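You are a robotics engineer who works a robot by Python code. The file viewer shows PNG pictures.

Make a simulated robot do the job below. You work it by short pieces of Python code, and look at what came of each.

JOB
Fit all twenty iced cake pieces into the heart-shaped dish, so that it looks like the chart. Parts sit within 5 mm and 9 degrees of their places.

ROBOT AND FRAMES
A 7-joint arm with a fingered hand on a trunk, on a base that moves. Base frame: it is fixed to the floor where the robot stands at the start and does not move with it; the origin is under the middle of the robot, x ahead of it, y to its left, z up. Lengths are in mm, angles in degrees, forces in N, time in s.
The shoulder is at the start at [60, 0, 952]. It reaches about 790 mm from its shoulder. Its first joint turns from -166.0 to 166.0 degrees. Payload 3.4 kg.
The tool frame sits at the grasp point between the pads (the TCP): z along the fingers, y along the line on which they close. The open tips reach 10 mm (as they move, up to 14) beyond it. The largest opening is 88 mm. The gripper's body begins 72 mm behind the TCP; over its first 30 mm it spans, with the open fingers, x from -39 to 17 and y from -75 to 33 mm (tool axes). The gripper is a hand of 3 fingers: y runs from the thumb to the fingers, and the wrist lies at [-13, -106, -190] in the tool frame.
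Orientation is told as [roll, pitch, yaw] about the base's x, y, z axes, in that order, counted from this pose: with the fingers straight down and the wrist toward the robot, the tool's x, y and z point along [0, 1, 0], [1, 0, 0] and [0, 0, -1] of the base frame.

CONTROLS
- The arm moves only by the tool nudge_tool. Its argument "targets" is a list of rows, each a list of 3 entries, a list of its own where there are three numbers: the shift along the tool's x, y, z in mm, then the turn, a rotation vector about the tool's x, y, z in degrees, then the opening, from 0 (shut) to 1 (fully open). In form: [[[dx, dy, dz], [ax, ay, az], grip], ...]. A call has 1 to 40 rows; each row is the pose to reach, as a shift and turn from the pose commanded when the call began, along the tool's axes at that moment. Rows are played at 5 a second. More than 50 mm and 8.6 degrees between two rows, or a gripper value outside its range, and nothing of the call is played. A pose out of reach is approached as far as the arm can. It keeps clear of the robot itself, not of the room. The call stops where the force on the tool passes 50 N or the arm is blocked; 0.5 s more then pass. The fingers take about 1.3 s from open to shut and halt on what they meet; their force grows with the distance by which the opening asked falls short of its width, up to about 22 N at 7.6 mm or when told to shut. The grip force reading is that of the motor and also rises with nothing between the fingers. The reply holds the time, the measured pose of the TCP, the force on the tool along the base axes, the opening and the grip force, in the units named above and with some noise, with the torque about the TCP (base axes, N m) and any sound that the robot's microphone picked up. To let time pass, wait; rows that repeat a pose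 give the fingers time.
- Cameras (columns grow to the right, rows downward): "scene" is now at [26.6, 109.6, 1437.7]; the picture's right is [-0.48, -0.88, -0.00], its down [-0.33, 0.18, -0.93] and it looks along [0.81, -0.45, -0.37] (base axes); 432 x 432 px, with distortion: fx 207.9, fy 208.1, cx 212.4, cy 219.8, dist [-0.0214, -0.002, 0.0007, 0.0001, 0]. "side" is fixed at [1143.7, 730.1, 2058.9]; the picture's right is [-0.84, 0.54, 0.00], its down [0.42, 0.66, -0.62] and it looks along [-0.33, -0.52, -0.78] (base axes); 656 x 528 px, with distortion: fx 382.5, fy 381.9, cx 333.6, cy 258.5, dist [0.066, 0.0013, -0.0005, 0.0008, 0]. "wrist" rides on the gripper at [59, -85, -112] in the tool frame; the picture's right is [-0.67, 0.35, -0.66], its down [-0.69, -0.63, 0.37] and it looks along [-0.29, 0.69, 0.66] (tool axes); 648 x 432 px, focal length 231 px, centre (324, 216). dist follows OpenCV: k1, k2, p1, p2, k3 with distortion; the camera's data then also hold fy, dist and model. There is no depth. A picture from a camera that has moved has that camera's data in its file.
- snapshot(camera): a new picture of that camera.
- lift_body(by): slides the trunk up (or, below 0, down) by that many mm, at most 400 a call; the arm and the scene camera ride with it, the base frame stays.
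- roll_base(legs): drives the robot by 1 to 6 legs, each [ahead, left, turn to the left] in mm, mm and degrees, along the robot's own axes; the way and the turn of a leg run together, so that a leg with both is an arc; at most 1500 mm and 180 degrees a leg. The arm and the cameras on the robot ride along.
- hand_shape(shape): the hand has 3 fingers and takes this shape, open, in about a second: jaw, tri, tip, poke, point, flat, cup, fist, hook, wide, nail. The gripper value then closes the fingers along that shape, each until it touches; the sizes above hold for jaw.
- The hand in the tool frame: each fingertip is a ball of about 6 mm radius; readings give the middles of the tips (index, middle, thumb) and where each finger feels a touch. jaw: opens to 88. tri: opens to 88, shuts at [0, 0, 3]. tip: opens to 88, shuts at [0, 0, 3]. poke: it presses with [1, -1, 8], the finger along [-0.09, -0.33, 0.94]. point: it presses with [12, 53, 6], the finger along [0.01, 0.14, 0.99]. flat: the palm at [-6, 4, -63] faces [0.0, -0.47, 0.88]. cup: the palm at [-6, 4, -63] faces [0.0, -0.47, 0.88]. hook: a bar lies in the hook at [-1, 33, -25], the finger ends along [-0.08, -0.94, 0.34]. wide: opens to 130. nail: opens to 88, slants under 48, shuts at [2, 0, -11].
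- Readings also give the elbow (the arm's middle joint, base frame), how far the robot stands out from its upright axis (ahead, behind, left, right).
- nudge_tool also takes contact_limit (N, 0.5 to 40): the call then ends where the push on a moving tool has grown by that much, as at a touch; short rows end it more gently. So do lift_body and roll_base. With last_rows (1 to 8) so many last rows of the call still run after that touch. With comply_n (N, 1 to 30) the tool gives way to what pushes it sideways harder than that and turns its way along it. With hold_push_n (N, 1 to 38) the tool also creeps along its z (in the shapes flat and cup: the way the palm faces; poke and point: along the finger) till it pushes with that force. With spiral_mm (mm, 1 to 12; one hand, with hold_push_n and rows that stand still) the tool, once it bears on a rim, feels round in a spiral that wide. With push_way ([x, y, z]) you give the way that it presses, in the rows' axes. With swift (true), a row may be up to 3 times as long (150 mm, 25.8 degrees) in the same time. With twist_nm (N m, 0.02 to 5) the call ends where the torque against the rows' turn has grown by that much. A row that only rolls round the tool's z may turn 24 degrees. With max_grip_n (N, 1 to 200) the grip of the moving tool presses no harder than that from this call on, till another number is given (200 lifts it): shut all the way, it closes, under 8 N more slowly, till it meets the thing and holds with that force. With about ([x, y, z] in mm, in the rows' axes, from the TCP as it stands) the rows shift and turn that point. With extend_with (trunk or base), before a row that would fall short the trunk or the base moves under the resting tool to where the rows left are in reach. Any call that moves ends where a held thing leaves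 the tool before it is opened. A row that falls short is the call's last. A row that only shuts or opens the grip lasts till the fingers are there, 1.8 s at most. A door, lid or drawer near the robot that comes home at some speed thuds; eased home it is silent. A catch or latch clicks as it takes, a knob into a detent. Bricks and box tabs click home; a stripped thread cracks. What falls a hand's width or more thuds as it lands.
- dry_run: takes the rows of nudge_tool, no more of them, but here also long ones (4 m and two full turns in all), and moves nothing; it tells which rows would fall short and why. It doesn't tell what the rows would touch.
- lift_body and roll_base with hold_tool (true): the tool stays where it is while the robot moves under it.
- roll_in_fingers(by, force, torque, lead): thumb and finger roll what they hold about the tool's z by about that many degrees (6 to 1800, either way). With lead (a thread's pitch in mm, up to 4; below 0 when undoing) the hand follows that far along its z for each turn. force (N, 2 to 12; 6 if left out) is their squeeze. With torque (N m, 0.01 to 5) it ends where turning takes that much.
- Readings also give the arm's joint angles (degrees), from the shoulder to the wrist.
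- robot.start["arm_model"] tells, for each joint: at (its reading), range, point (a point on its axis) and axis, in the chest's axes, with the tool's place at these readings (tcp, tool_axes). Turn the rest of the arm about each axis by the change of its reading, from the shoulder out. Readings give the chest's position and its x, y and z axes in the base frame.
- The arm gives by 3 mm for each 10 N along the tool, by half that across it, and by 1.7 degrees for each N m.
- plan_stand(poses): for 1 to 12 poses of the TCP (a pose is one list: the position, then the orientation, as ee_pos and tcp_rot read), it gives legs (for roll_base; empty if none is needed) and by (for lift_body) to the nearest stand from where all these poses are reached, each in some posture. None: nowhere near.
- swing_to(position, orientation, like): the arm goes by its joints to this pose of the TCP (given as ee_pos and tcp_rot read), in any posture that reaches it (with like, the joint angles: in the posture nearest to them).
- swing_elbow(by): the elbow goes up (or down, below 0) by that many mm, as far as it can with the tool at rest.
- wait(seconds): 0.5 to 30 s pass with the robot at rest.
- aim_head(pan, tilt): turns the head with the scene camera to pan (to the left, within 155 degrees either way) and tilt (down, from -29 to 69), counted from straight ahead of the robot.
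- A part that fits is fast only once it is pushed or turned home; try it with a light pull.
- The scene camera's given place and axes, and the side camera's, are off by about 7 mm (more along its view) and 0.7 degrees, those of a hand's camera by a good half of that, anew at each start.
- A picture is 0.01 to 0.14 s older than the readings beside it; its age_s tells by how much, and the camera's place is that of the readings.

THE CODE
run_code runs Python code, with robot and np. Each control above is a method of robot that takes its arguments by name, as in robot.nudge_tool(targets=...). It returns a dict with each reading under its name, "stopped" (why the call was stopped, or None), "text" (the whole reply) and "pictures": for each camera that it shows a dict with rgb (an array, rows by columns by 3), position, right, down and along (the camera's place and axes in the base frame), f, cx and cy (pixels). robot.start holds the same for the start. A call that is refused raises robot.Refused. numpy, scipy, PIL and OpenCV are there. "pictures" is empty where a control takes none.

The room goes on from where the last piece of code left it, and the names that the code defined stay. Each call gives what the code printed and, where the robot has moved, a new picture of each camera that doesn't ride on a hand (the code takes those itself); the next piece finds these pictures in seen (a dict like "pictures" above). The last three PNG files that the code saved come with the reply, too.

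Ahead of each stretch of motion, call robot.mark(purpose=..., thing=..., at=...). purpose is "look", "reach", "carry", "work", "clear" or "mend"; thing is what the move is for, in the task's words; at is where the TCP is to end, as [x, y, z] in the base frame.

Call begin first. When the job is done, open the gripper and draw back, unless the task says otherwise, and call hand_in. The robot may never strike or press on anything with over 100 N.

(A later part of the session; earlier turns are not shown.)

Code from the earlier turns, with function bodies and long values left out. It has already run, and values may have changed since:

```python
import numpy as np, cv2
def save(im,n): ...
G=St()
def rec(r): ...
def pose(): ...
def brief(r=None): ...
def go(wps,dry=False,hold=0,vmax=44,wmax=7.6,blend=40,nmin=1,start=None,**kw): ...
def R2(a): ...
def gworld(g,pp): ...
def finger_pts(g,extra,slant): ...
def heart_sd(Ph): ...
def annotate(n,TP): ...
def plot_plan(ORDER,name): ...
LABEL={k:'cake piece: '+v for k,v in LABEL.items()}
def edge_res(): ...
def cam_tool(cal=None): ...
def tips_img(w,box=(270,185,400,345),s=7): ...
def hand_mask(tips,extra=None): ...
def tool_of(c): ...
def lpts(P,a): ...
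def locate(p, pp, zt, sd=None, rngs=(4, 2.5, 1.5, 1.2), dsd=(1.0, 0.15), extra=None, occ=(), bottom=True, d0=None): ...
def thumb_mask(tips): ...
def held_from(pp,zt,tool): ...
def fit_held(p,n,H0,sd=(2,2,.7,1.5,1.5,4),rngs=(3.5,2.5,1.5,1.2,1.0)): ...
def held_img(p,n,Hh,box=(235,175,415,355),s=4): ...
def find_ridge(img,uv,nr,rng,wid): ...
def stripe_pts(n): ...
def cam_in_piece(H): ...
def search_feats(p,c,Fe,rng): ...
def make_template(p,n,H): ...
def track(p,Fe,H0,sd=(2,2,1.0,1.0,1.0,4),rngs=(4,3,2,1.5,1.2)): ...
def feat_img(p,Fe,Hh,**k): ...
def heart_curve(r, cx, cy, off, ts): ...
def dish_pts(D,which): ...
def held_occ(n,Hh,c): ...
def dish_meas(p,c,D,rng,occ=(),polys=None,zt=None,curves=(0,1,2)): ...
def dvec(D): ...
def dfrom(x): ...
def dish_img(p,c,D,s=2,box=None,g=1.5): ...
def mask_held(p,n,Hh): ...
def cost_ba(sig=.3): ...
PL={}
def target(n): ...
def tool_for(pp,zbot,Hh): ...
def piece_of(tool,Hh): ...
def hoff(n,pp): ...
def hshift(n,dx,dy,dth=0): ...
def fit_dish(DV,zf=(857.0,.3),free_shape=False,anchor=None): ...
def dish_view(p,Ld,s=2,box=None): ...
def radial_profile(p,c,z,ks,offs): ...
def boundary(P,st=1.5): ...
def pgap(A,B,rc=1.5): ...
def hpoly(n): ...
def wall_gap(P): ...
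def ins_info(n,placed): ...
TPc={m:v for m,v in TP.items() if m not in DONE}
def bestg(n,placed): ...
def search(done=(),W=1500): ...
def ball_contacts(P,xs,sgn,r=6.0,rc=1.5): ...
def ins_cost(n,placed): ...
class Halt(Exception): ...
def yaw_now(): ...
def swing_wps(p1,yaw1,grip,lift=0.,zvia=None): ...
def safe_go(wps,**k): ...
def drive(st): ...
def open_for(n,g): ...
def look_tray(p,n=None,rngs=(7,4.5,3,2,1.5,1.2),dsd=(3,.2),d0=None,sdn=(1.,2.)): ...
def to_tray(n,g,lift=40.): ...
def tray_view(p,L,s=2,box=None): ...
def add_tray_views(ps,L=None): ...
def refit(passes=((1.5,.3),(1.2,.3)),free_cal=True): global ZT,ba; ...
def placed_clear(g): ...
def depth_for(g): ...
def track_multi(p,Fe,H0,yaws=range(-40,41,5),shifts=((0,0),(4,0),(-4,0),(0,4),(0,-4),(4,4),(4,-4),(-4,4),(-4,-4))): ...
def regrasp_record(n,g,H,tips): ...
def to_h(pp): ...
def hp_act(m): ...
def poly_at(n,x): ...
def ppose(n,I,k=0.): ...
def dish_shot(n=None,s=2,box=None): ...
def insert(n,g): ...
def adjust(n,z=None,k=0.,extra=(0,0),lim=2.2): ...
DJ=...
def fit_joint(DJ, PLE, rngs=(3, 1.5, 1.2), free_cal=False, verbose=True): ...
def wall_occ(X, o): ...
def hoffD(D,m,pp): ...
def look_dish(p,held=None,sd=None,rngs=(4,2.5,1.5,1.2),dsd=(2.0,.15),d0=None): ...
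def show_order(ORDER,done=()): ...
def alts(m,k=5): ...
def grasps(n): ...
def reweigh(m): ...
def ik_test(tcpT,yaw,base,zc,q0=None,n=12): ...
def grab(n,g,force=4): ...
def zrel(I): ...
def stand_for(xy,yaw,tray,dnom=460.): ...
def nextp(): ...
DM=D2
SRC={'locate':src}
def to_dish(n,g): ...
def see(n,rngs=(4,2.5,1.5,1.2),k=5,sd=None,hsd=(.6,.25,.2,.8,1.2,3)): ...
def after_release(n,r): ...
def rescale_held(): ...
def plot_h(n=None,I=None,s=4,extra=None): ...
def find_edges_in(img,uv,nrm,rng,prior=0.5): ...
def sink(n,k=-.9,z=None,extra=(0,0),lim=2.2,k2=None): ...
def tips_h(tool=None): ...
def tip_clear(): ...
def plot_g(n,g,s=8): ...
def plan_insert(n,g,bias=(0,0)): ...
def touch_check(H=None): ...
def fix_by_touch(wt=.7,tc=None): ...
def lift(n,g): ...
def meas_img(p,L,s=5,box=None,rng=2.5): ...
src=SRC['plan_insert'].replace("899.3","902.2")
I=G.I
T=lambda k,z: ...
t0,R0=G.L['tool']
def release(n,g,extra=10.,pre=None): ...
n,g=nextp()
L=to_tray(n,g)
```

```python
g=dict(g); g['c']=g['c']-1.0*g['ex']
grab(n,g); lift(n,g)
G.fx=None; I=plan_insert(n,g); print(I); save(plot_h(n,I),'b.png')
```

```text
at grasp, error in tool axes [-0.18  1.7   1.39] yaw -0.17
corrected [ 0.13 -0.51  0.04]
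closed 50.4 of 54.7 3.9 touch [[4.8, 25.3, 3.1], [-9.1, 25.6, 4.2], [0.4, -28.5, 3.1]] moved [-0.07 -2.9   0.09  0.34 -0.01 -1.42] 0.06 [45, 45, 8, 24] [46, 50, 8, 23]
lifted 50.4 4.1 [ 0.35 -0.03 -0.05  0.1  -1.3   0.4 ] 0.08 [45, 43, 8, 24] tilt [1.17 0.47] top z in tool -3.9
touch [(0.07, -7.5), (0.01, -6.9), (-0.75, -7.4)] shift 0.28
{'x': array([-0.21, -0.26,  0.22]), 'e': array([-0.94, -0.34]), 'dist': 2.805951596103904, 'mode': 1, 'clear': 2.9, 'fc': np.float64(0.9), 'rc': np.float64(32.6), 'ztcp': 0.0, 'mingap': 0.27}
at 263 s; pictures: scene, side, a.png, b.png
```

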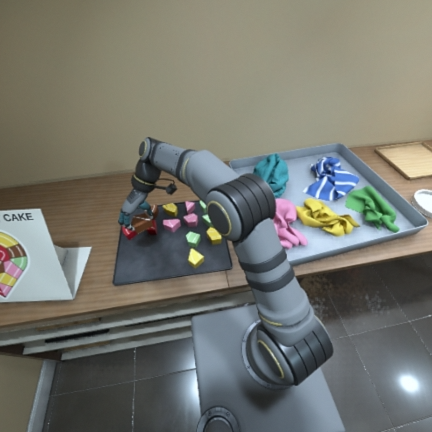

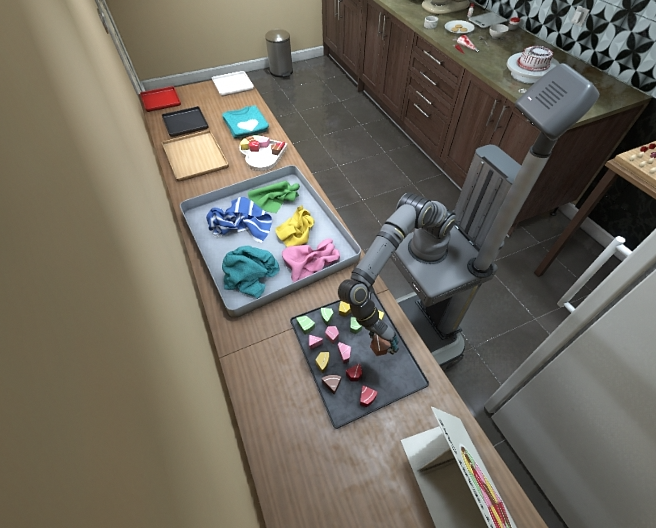

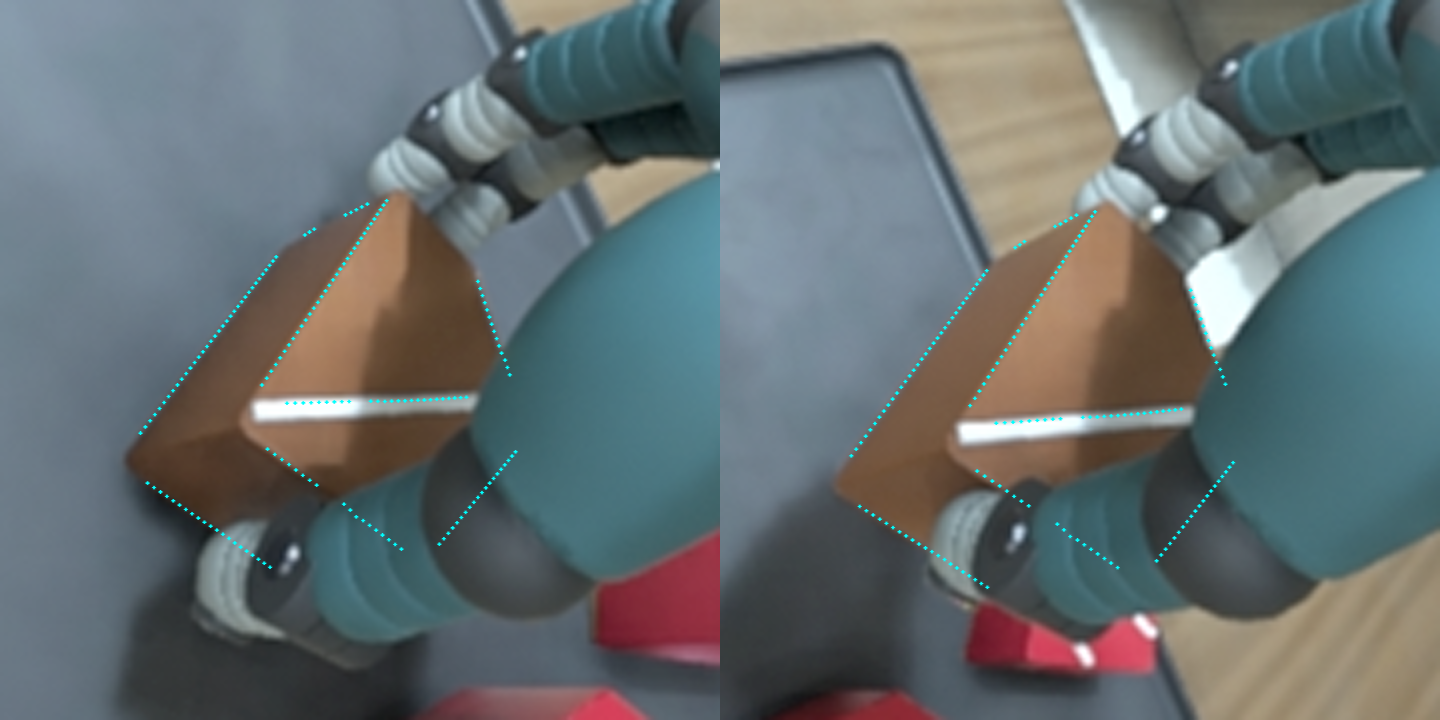

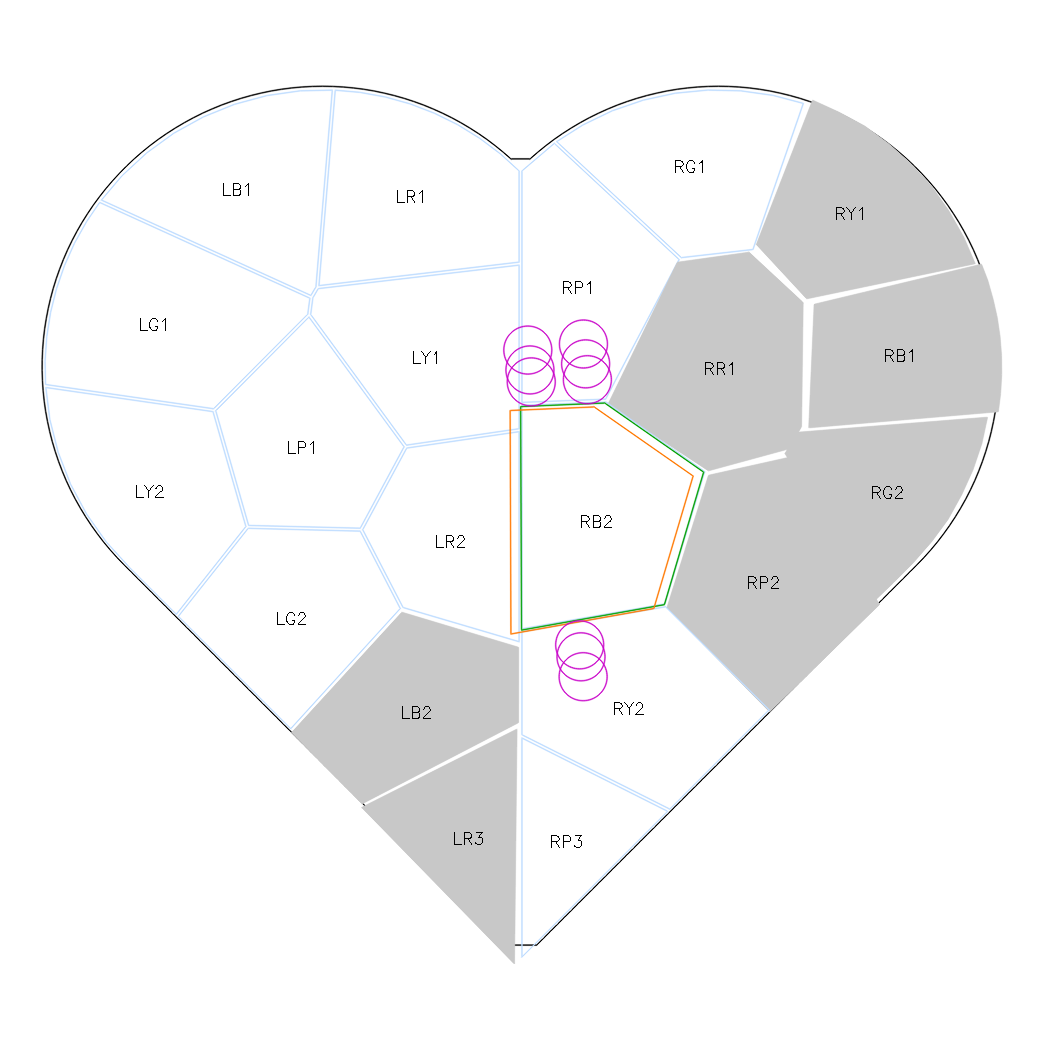

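```python
G.fx=(.4,0,0); to_dish(n,g); G.fx=None; G.I['ztcp']=0.
print({m:hoff(m,G.L['pp'][m]) for m in PL},G.L['cnt'],touch_check())
save(dish_shot(n,2),'a.png')
F=track(G.p,G.Fe,G.H0,sd=(2,2,.5,2,2,5)); print(F['x'],F['med'],F['n'])
if np.abs(F['x'][:2]).max()<1 and G.L['med']<.22:
    insert(n,g); brief(); tip_clear(); save(dish_shot(n,4,(170,180,400,430)),'b.png')
```

```text
{'x': [0.4, 0.0, 0.0], 'e': [-0.87, -0.5], 'dist': 2.82, 'mode': 1, 'clear': 2.9, 'fc': np.float64(0.3), 'rc': np.float64(32.5), 'ztcp': 0.0, 'mingap': -0.35}
stand [-384.   -741.48] [460.9 -35.1  41.8  -0.1] yaw 7
t 271.9 stop None ee(T) [ 156.6 -981.8  922.8] rot [1.1, -0.4, -0.8] F [-0.6, 0.0, 0.3] open 50.3 4.1 q [23.0, 38.2, -15.9, 89.8, 60.9, 38.5, -83.7] chest(T) [-382.2 -753.2 1084.3] hd 0.42
  held [-0.6  0.2 -0.1 -0.1 -0.5 -0.1] 0.13 [45, 45, 4, 24] | dish d [0.8 1.9 0. ] 0.14 291 | off [-1.63 -0.93 -0.23] z 896.6 tilt [-0.2  0.7] {'RP2': [-1.4, -1.4, 0.2]}
{'RP2': array([ 1.46, -2.24, -0.48]), 'LR3': array([-1.05, -1.25, -0.4 ]), 'RY1': array([ 0.57,  0.45, -2.23]), 'RB1': array([1.3 , 0.1 , 0.04]), 'RG2': array([-1.43, -0.84, -0.74]), 'LB2': array([ 0.03, -0.69, -0.5 ]), 'RR1': array([-0.28, -0.2 ,  1.63])} {'RP2': 33, 'LR3': 25, 'RY1': 0, 'RB1': 7, 'RG2': 29, 'LB2': 28, 'RR1': 0} [(0.49, -7.3), (-0.18, -6.9), (-0.21, -6.2)]
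[-0.58  0.31 -0.09 -0.09 -0.51 -0.14] 0.13 [45, 45, 4, 24]
  stop: None [-0.1, 0.1, 0.3] zr 858.7
  held [-0.   0.3 -0.2 -0.1 -0.9  0.5] 0.17 [35, 46, 7, 24] | dish d [0.5 1.1 0.2] 0.17 269 | off [-1.47 -1.7  -0.33] z 859.5 tilt [0.3 0.4] {'RP2': [-0.3, -0.6, 0.5], 'RB1': [-0.5, -0.3, -0.0]}
t 274.4 stop None ee(T) [ 156.5 -982.8  885.1] rot [1.9, -0.1, -0.3] F [-0.1, 0.1, 0.3] open 49.9 4.2 q [25.7, 43.0, -12.9, 88.9, 64.3, 36.6, -88.8] chest(T) [-382.3 -753.1 1084.3] hd 0.43
index [  2.9 141.6] z 881.9 {} wall 56.4
middle [ 17.2 144.1] z 881.8 {'RR1': 0.4} wall 56.4
thumb [13.5 79.1] z 883.6 {} wall 46.4
at 274 s; pictures: scene, side, a.png, b.png
```

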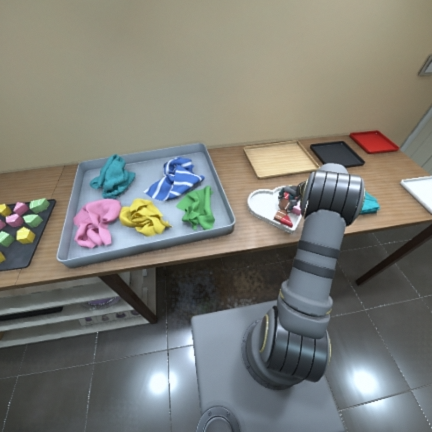

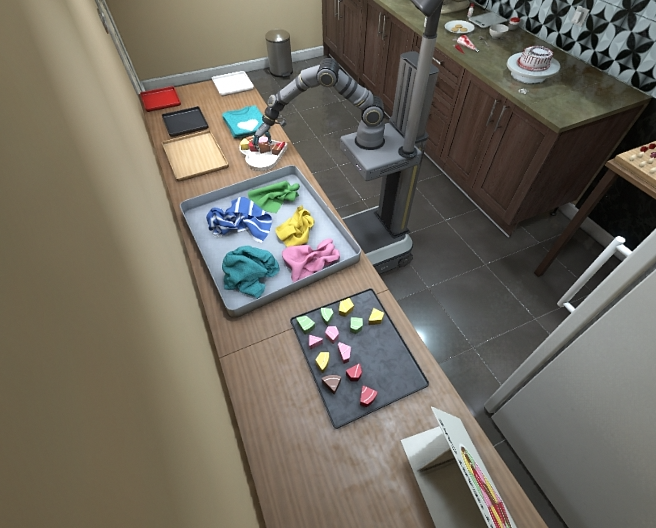

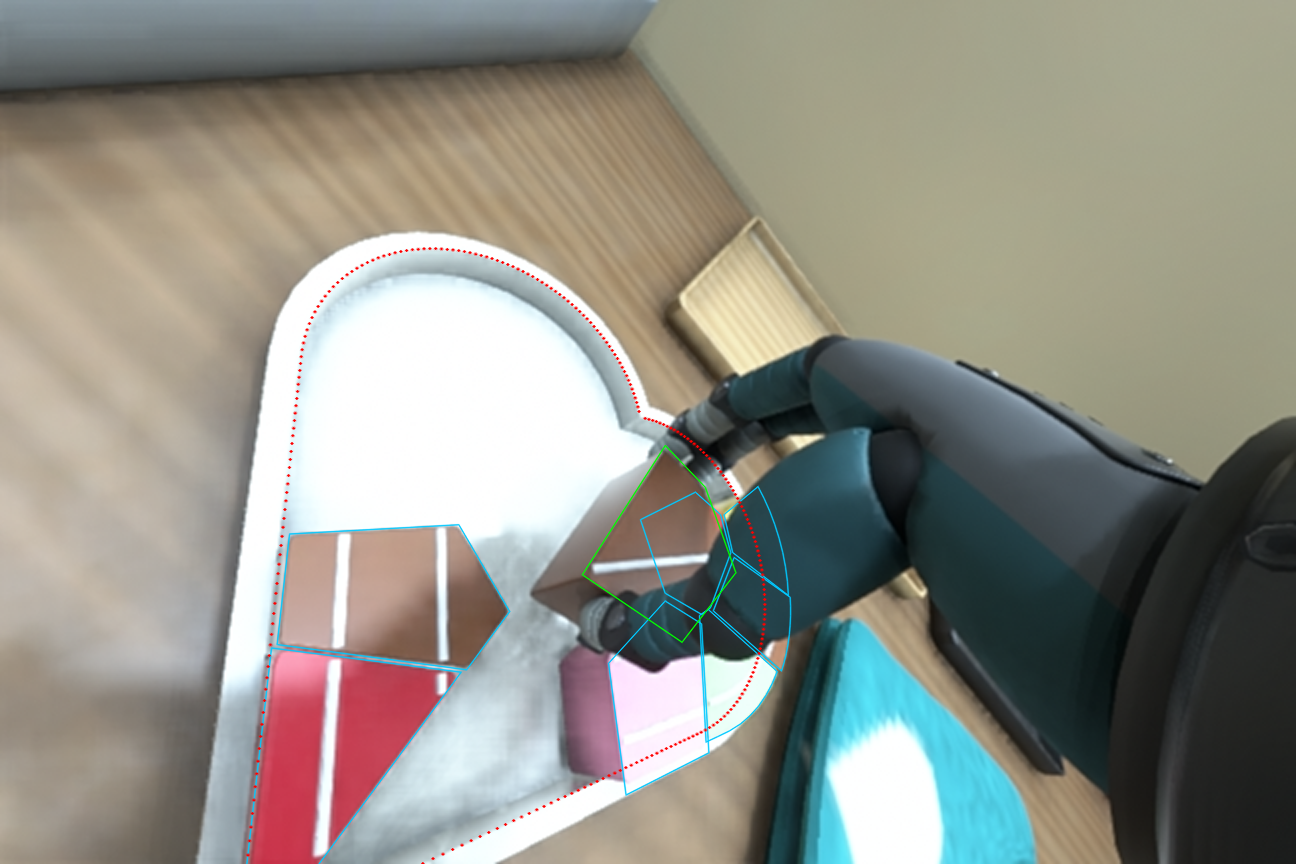

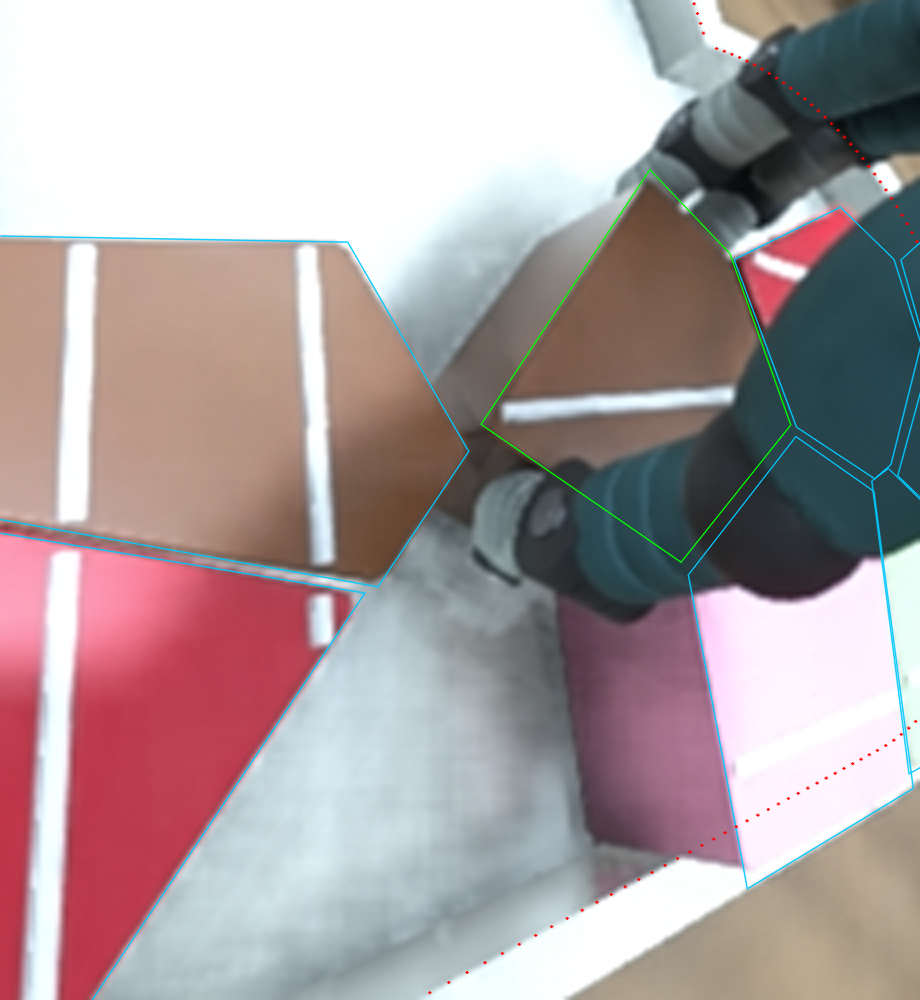

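```python
adjust(n); brief(); tip_clear(); save(dish_shot(n,4,(170,180,400,430)),'b.png')
```

```text
stop: None [-0.3, 1.5, 2.6]
  held [ 0.4  0.2 -0.1  0.1 -1.2  1.1] 0.14 [42, 46, 7, 21] | dish d [-0.3  1.7  1.8] 0.14 269 | off [ 0.53 -0.13 -0.99] z 858.8 tilt [0.3 0.2] {'RP2': [-0.5, -0.5, 0.4], 'RG2': [-0.3, -0.8, -0.2]}
t 275.3 stop None ee(T) [ 158.4 -984.4  884.9] rot [2.2, -0.3, -0.3] F [-0.3, 1.5, 2.6] open 50.0 4.1 q [26.0, 43.8, -12.9, 87.8, 64.3, 37.4, -88.5] chest(T) [-382.5 -752.9 1084.3] hd 0.43
index [  5.3 143.3] z 881.4 {} wall 54.9
middle [ 19.6 145.8] z 881.2 {'RR1': -1.0} wall 55.6
thumb [15.9 80.7] z 882.7 {} wall 45.8
at 275 s; pictures: scene, side, b.png
```

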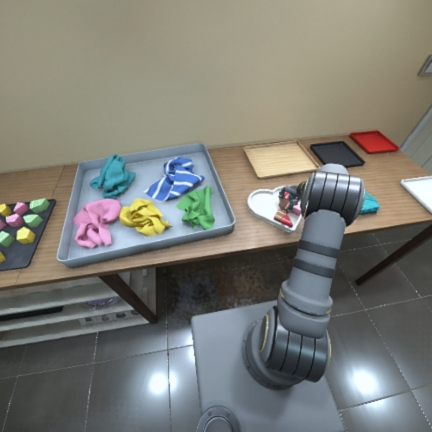

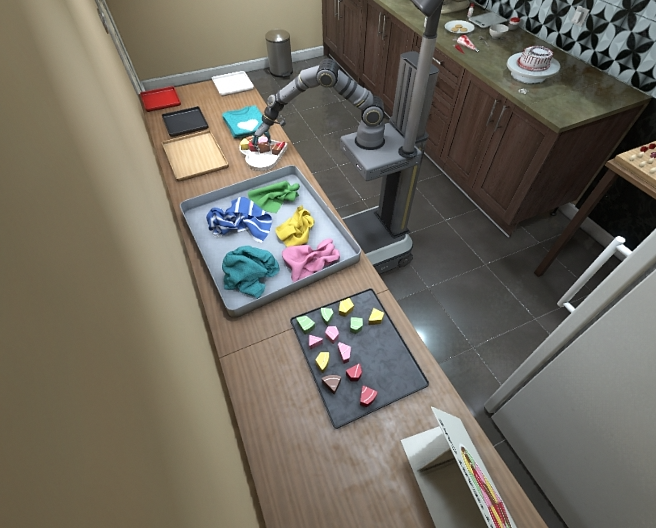

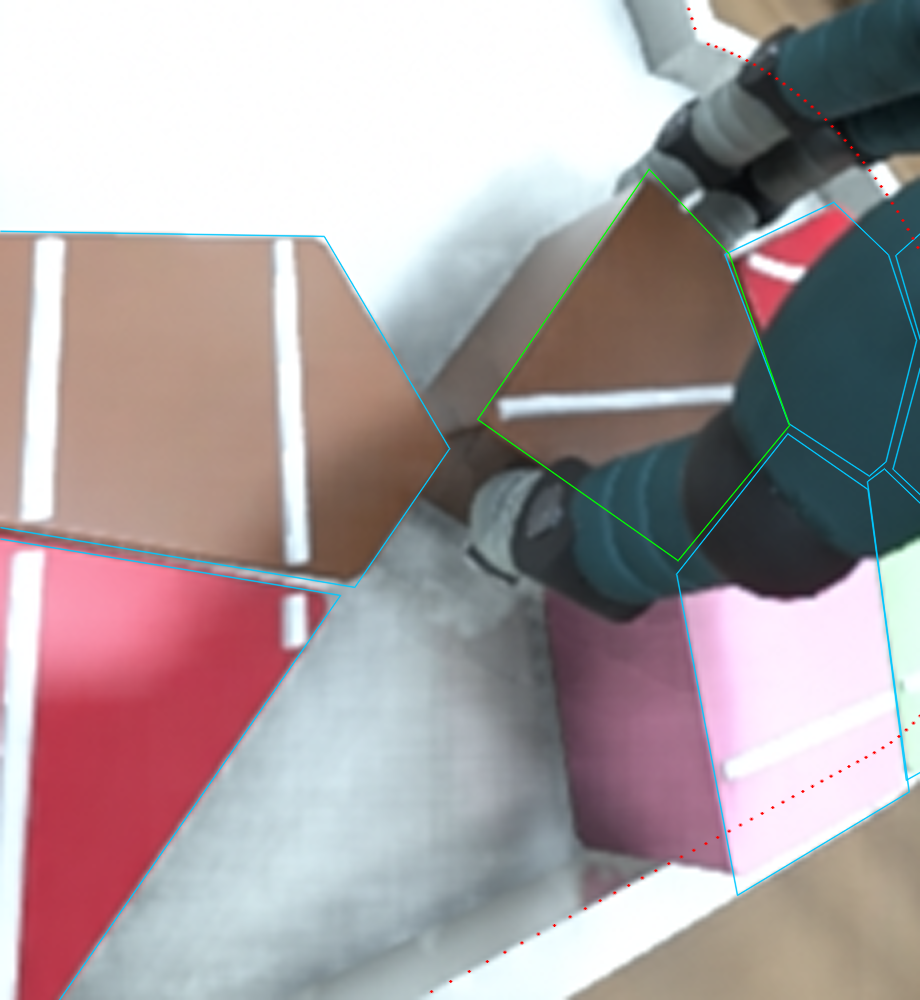

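```python
release(n,g,extra=9.); brief()
print({m:hoff(m,PL[m]) for m in PL})
save(dish_shot(None,4,(170,180,400,430)),'a.png')
```

```text
released RB2 touch None track [ 0.41 -0.15 -0.71] off [ 0.68  0.1  -1.1 ] z 858.9 tilt [0.2 0.3] 0.14 [37, 47, 8, 24]
t 276.7 stop None ee(T) [ 156.8 -985.3  883.8] rot [2.2, -0.3, -0.3] F [-0.6, 0.8, 0.8] open 60.8 0.1 q [26.2, 44.0, -12.8, 87.6, 64.4, 37.4, -88.6] chest(T) [-382.2 -753.2 1084.3] hd 0.42
{'RP2': array([ 0.47, -1.52, -0.25]), 'LR3': array([-1.39, -1.45, -0.59]), 'RY1': array([ 0.57,  0.45, -2.23]), 'RB1': array([1.41, 0.18, 0.24]), 'RG2': array([-0.55, -0.97, -0.8 ]), 'LB2': array([-0.19, -0.67, -0.35]), 'RR1': array([-0.28, -0.2 ,  1.63]), 'RB2': array([ 0.68,  0.1 , -1.1 ])}
at 277 s; pictures: scene, side, a.png
```

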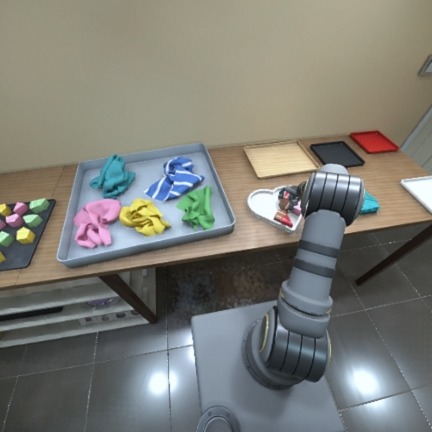

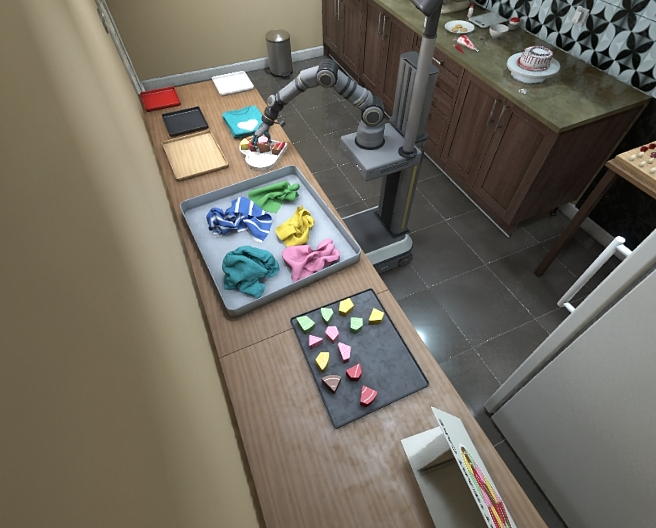

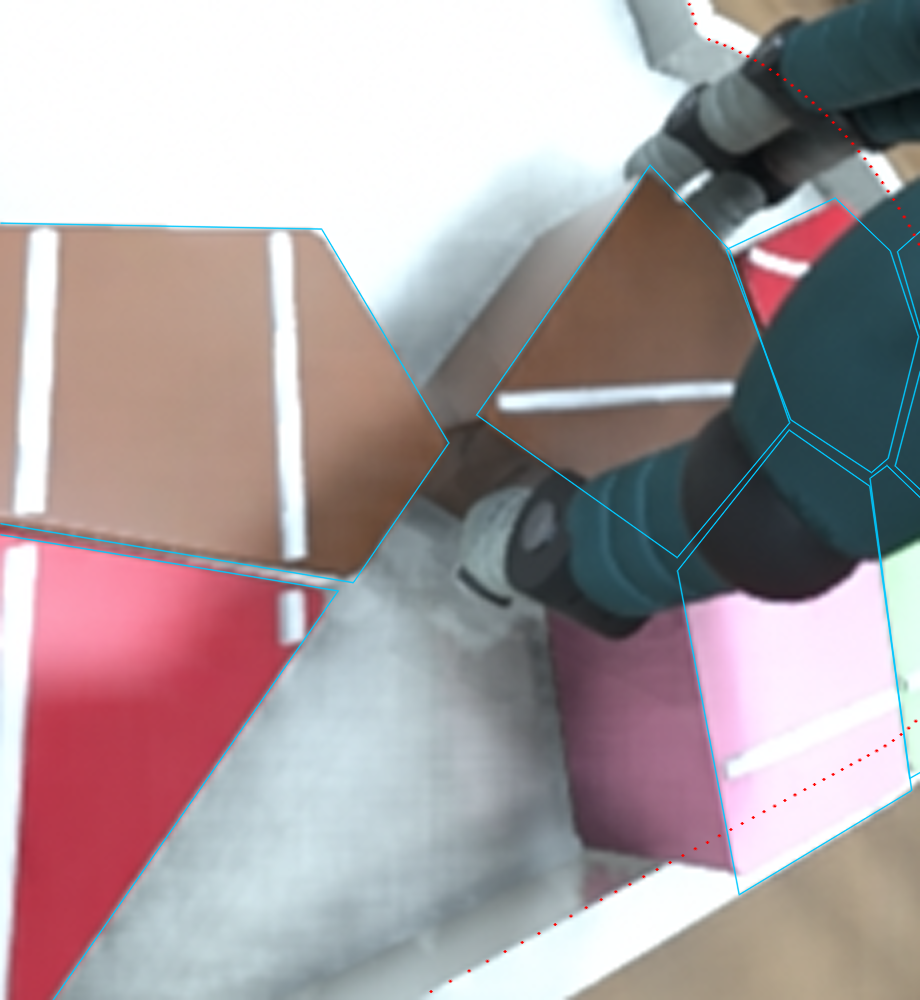

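```python
n,g=nextp(); L=to_tray(n,g)
save(tray_view(G.hov,L),'a.png'); save(plot_g(n,g,5),'b.png'); alts(n)
try:
    G.dm=None; Lb=look_dish(G.back,rngs=(6,4,2.5,1.5,1.2),dsd=(2.5,.15)); print(Lb['cnt'],Lb['nex'],{m:hoff(m,Lb['pp'][m]) for m in PL})
except Exception as e: print(e)
```

```text
stand [-348.     37.89] [462.8  11.4 -94.9   3.8]
t 287.0 stop None ee(T) [191.5  26.2 915.3] rot [-0.1, 0.1, -90.9] F [0.3, 0.0, -0.8] open 54.5 0.0 q [-54.1, 67.1, -72.0, 87.0, 28.7, 58.8, 72.7] chest(T) [-347.6   56.9 1082.4] hd -0.09
d [ 0.2  -0.17  0.73  0.16  0.14 -0.06] med 0.22 piece [ 0.01 -0.24 -0.04] [0.17 0.19 0.39] 76 0.29920459898497526
    RY2 q 11 ph 240.0 w 43 (4, 3, 13) 0.34 8 off 3.0 yaw 106 151 yc 15.1
    RY2 q 12 ph 51.0 w 44 (-6, -6, -12) 0.77 10 off 0.0 yaw -83 -38 yc 3.2
    RY2 q 18 ph 72.0 w 42 (27, -26, 8) 0.45 13 off 2.0 yaw -62 -17 yc 2.3
    RY2 q 24 ph 306.0 w 48 (10, 9, 25) 0.07 17 off 6.0 yaw 172 -143 yc 77.4
    RY2 q 25 ph 93.0 w 43 (7, 6, 29) 0.18 22 off 6.0 yaw -41 4 yc 2.0
{'RP2': 29, 'LR3': 2, 'RY1': 52, 'RB1': 13, 'RG2': 34, 'LB2': 0, 'RR1': 24, 'RB2': 33} 169 {'RP2': array([ 0.08, -1.28, -0.09]), 'LR3': array([-1.44, -1.5 , -0.65]), 'RY1': array([ 0.39,  0.53, -2.02]), 'RB1': array([1.38, 0.25, 0.25]), 'RG2': array([-0.24, -1.11, -0.82]), 'LB2': array([-0.19, -0.67, -0.35]), 'RR1': array([-0.12, -0.23,  1.5 ]), 'RB2': array([ 0.66,  0.03, -1.06])}
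at 287 s; pictures: scene, side, a.png, b.png
```

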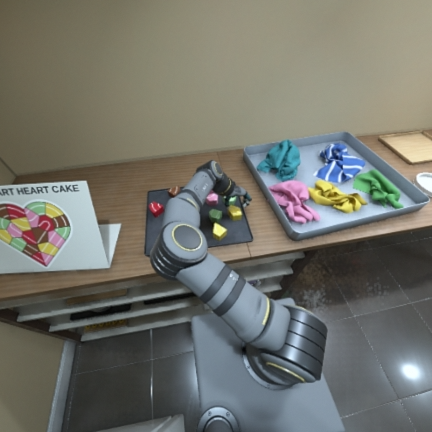

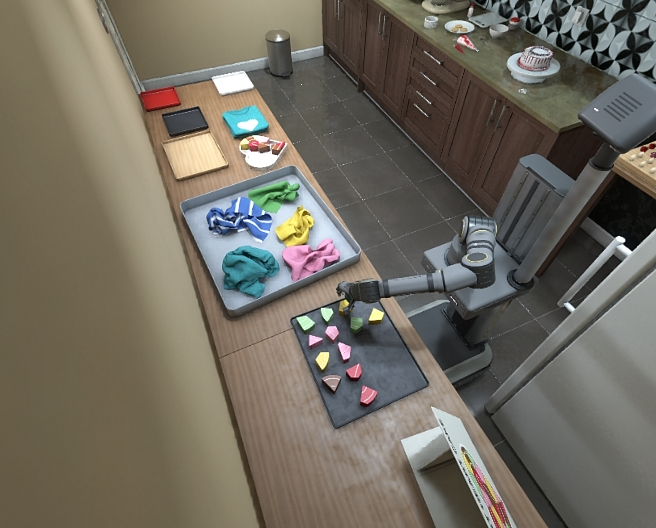

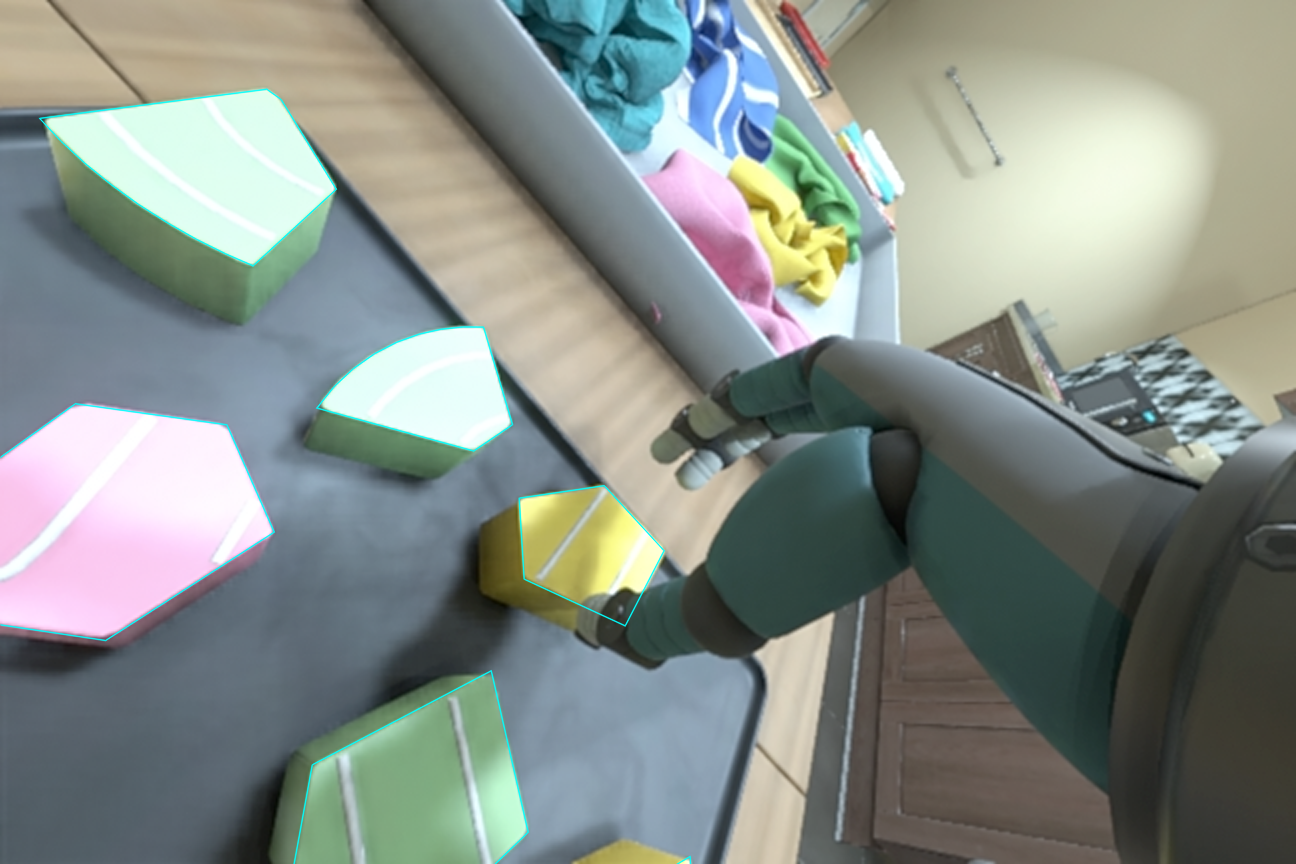

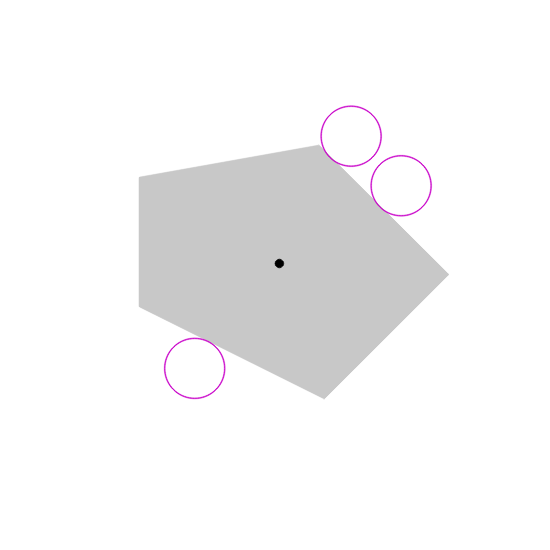

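```python
PL.update(Lb['pp'])
add_tray_views([G.hov]); refit(free_cal=False); G.L=L=look_tray(G.hov,n)
print('d',L['d'],'med',round(L['med'],2),'piece',L['pp'][n]-TPc[n],L['res'][n])
g=dict(g); g['c']=g['c']-1.5*g['ex']
grab(n,g); lift(n,g)
G.fx=None; I=plan_insert(n,g); print(I); save(plot_h(n,I),'b.png')
```

```text
refit [0.14, 0.13, 0.14, 0.16] [  60.09  -83.74 -105.6 ] [-0.16  0.06 -0.36] [139.7    0.41  31.22   0.15 886.86] [0. 0. 0.]
d [ 0.31 -0.31  0.37  0.14  0.11 -0.03] med 0.13 piece [ 0.01 -0.07  0.07] 0.1698478957475552
at grasp, error in tool axes [0.01 0.23 0.05] yaw 0.04
closed 38.1 of 43.8 3.9 touch [[6.3, 20.9, 3.6], [-9.2, 18.4, 3.1], [1.1, -22.1, 1.4]] moved [ 0.34 -1.81 -0.54 -0.11  0.35  0.25] 0.05 [33, 52, 17, 43] [30, 64, 17, 46]
lifted 37.5 4.0 [ 0.07  0.26 -0.13 -0.09  0.18  0.16] 0.1 [28, 54, 17, 43] tilt [-0.71  0.06] top z in tool -2.9
touch [(0.27, -5.4), (-0.95, -5.9), (-1.81, -4.6)] shift 0.51
{'x': array([-0.26, -0.26, -0.09]), 'e': array([ 0.34, -0.94]), 'dist': 4.406462721203366, 'mode': 2, 'clear': 1.8, 'fc': np.float64(-21.5), 'rc': np.float64(7.6), 'ztcp': 902.2, 'mingap': 0.34}
at 291 s; pictures: scene, side, a.png, b.png
```

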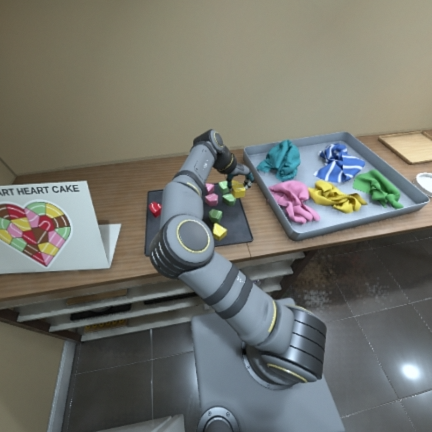

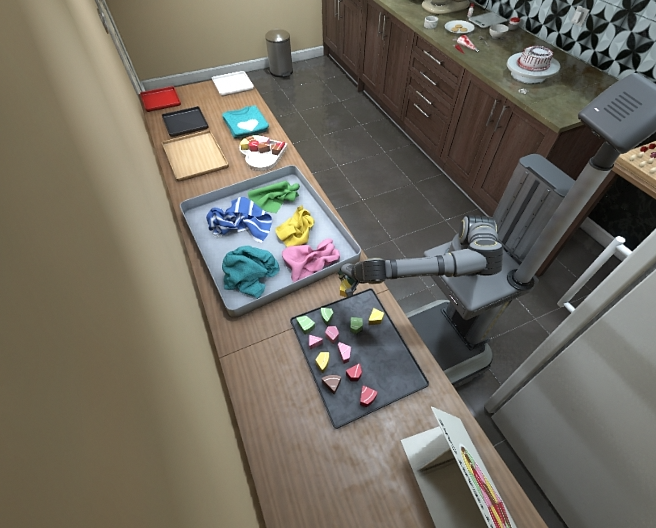

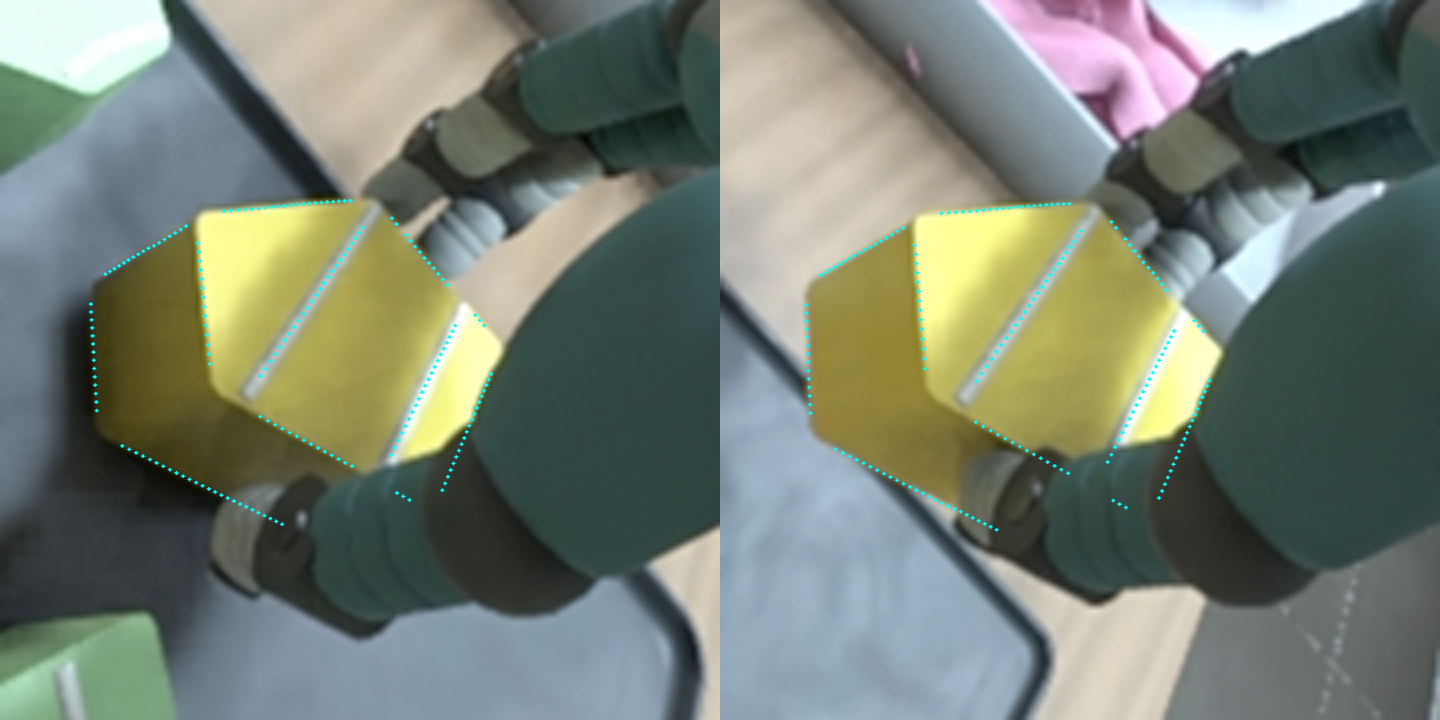

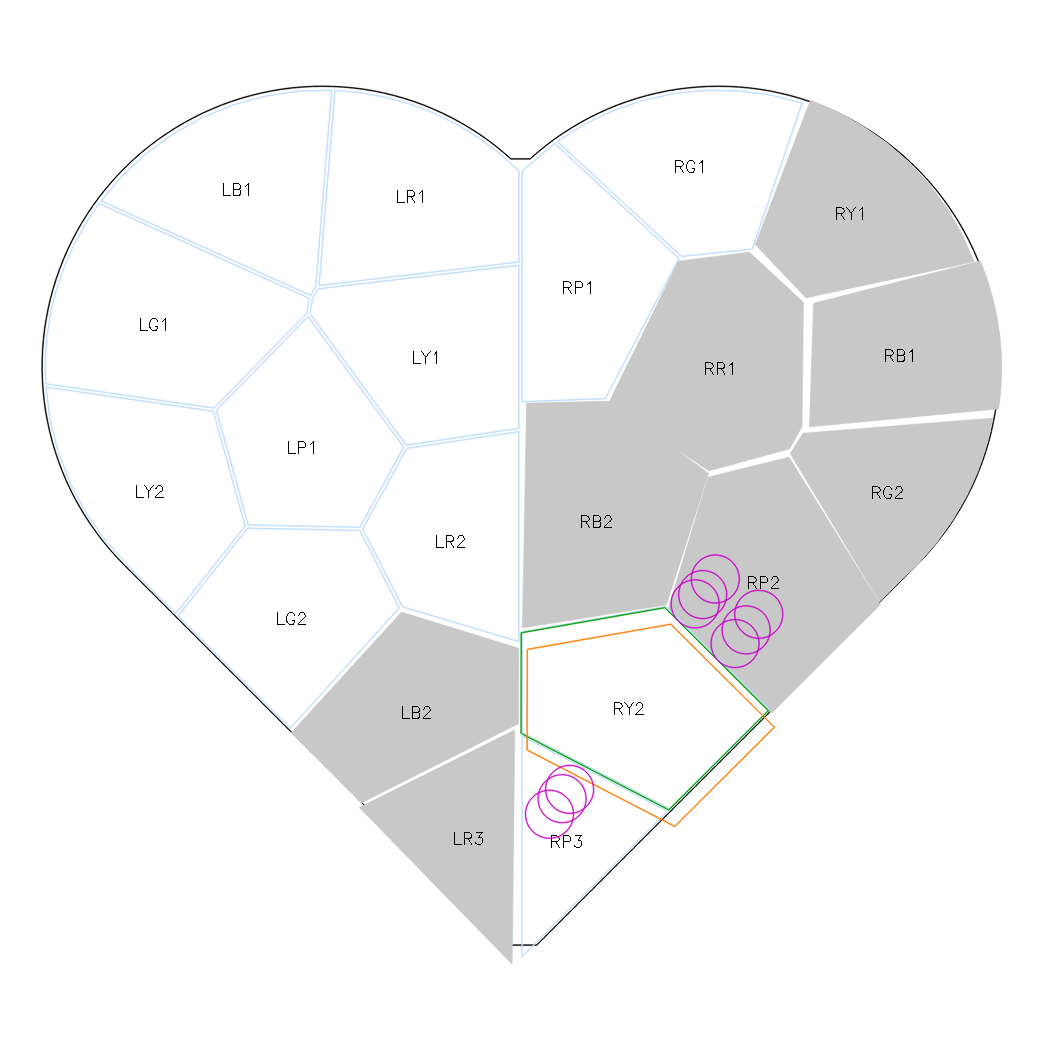

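```python
src=SRC['plan_insert'].replace("2.5,5.5))","2.5,5.5))*(1.3 if mode==2 else 1.15)"); SRC['plan_insert']=src; exec(src)
G.fx=(0,-.3,0); to_dish(n,g); G.fx=None
print({m:hoff(m,G.L['pp'][m]) for m in PL},G.L['cnt'],touch_check())
save(dish_shot(n,2),'a.png')
F=track(G.p,G.Fe,G.H0,sd=(2,2,.5,2,2,5)); print(F['x'],F['med'],F['n'])
```

```text
{'x': [0.0, -0.3, 0.0], 'e': [0.34, -0.94], 'dist': 6.41, 'mode': 2, 'clear': 1.6, 'fc': np.float64(-21.7), 'rc': np.float64(5.6), 'ztcp': 902.2, 'mingap': 0.14}
stand [-360.   -611.38] [462.2 -47.7  10.3  -1.4] yaw -37
t 299.2 stop None ee(T) [  102.9 -1006.9   923.5] rot [-0.3, -0.2, -44.7] F [-0.1, -0.7, 0.5] open 35.9 4.8 q [32.2, 40.9, -23.0, 87.0, 51.0, 24.1, -48.7] chest(T) [-355.9 -608.1 1083.8] hd 0.81
  held [ 0.6 -0.2  0.4 -0.8 -0.3  0.4] 0.14 [33, 50, 10, 42] | dish d [ 0.2  0.1 -0.2] 0.16 284 | off [ 0.81 -5.23 -0.65] z 895.1 tilt [-0.8  0.9] {'LR3': [0.5, -0.4, -0.4], 'RB1': [-0.1, -0.6, 0.4], 'RG2': [-0.4, 0.5, 0.5], 'RR1': [0.9, -1.1, -0.3], 'RB2': [-0.5, -0.7, 0.2]}
{'RP2': array([ 0.19, -1.11, -0.09]), 'LR3': array([-1.08, -0.93, -1.02]), 'RY1': array([ 0.7 ,  0.5 , -2.08]), 'RB1': array([2.03, 0.19, 0.61]), 'RG2': array([-0.7 , -1.54, -0.36]), 'LB2': array([ 0.19, -0.75, -1.03]), 'RR1': array([0.84, 0.74, 1.17]), 'RB2': array([ 1.4 , -0.44, -0.85])} {'RP2': 22, 'LR3': 35, 'RY1': 24, 'RB1': 28, 'RG2': 18, 'LB2': 48, 'RR1': 53, 'RB2': 41} [(-0.19, -4.9), (-0.65, -6.2), (-0.93, -5.0)]
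[ 0.48 -0.07  0.66 -0.94 -0.25  0.43] 0.16 [33, 54, 9, 42]
at 299 s; pictures: scene, side, a.png
```

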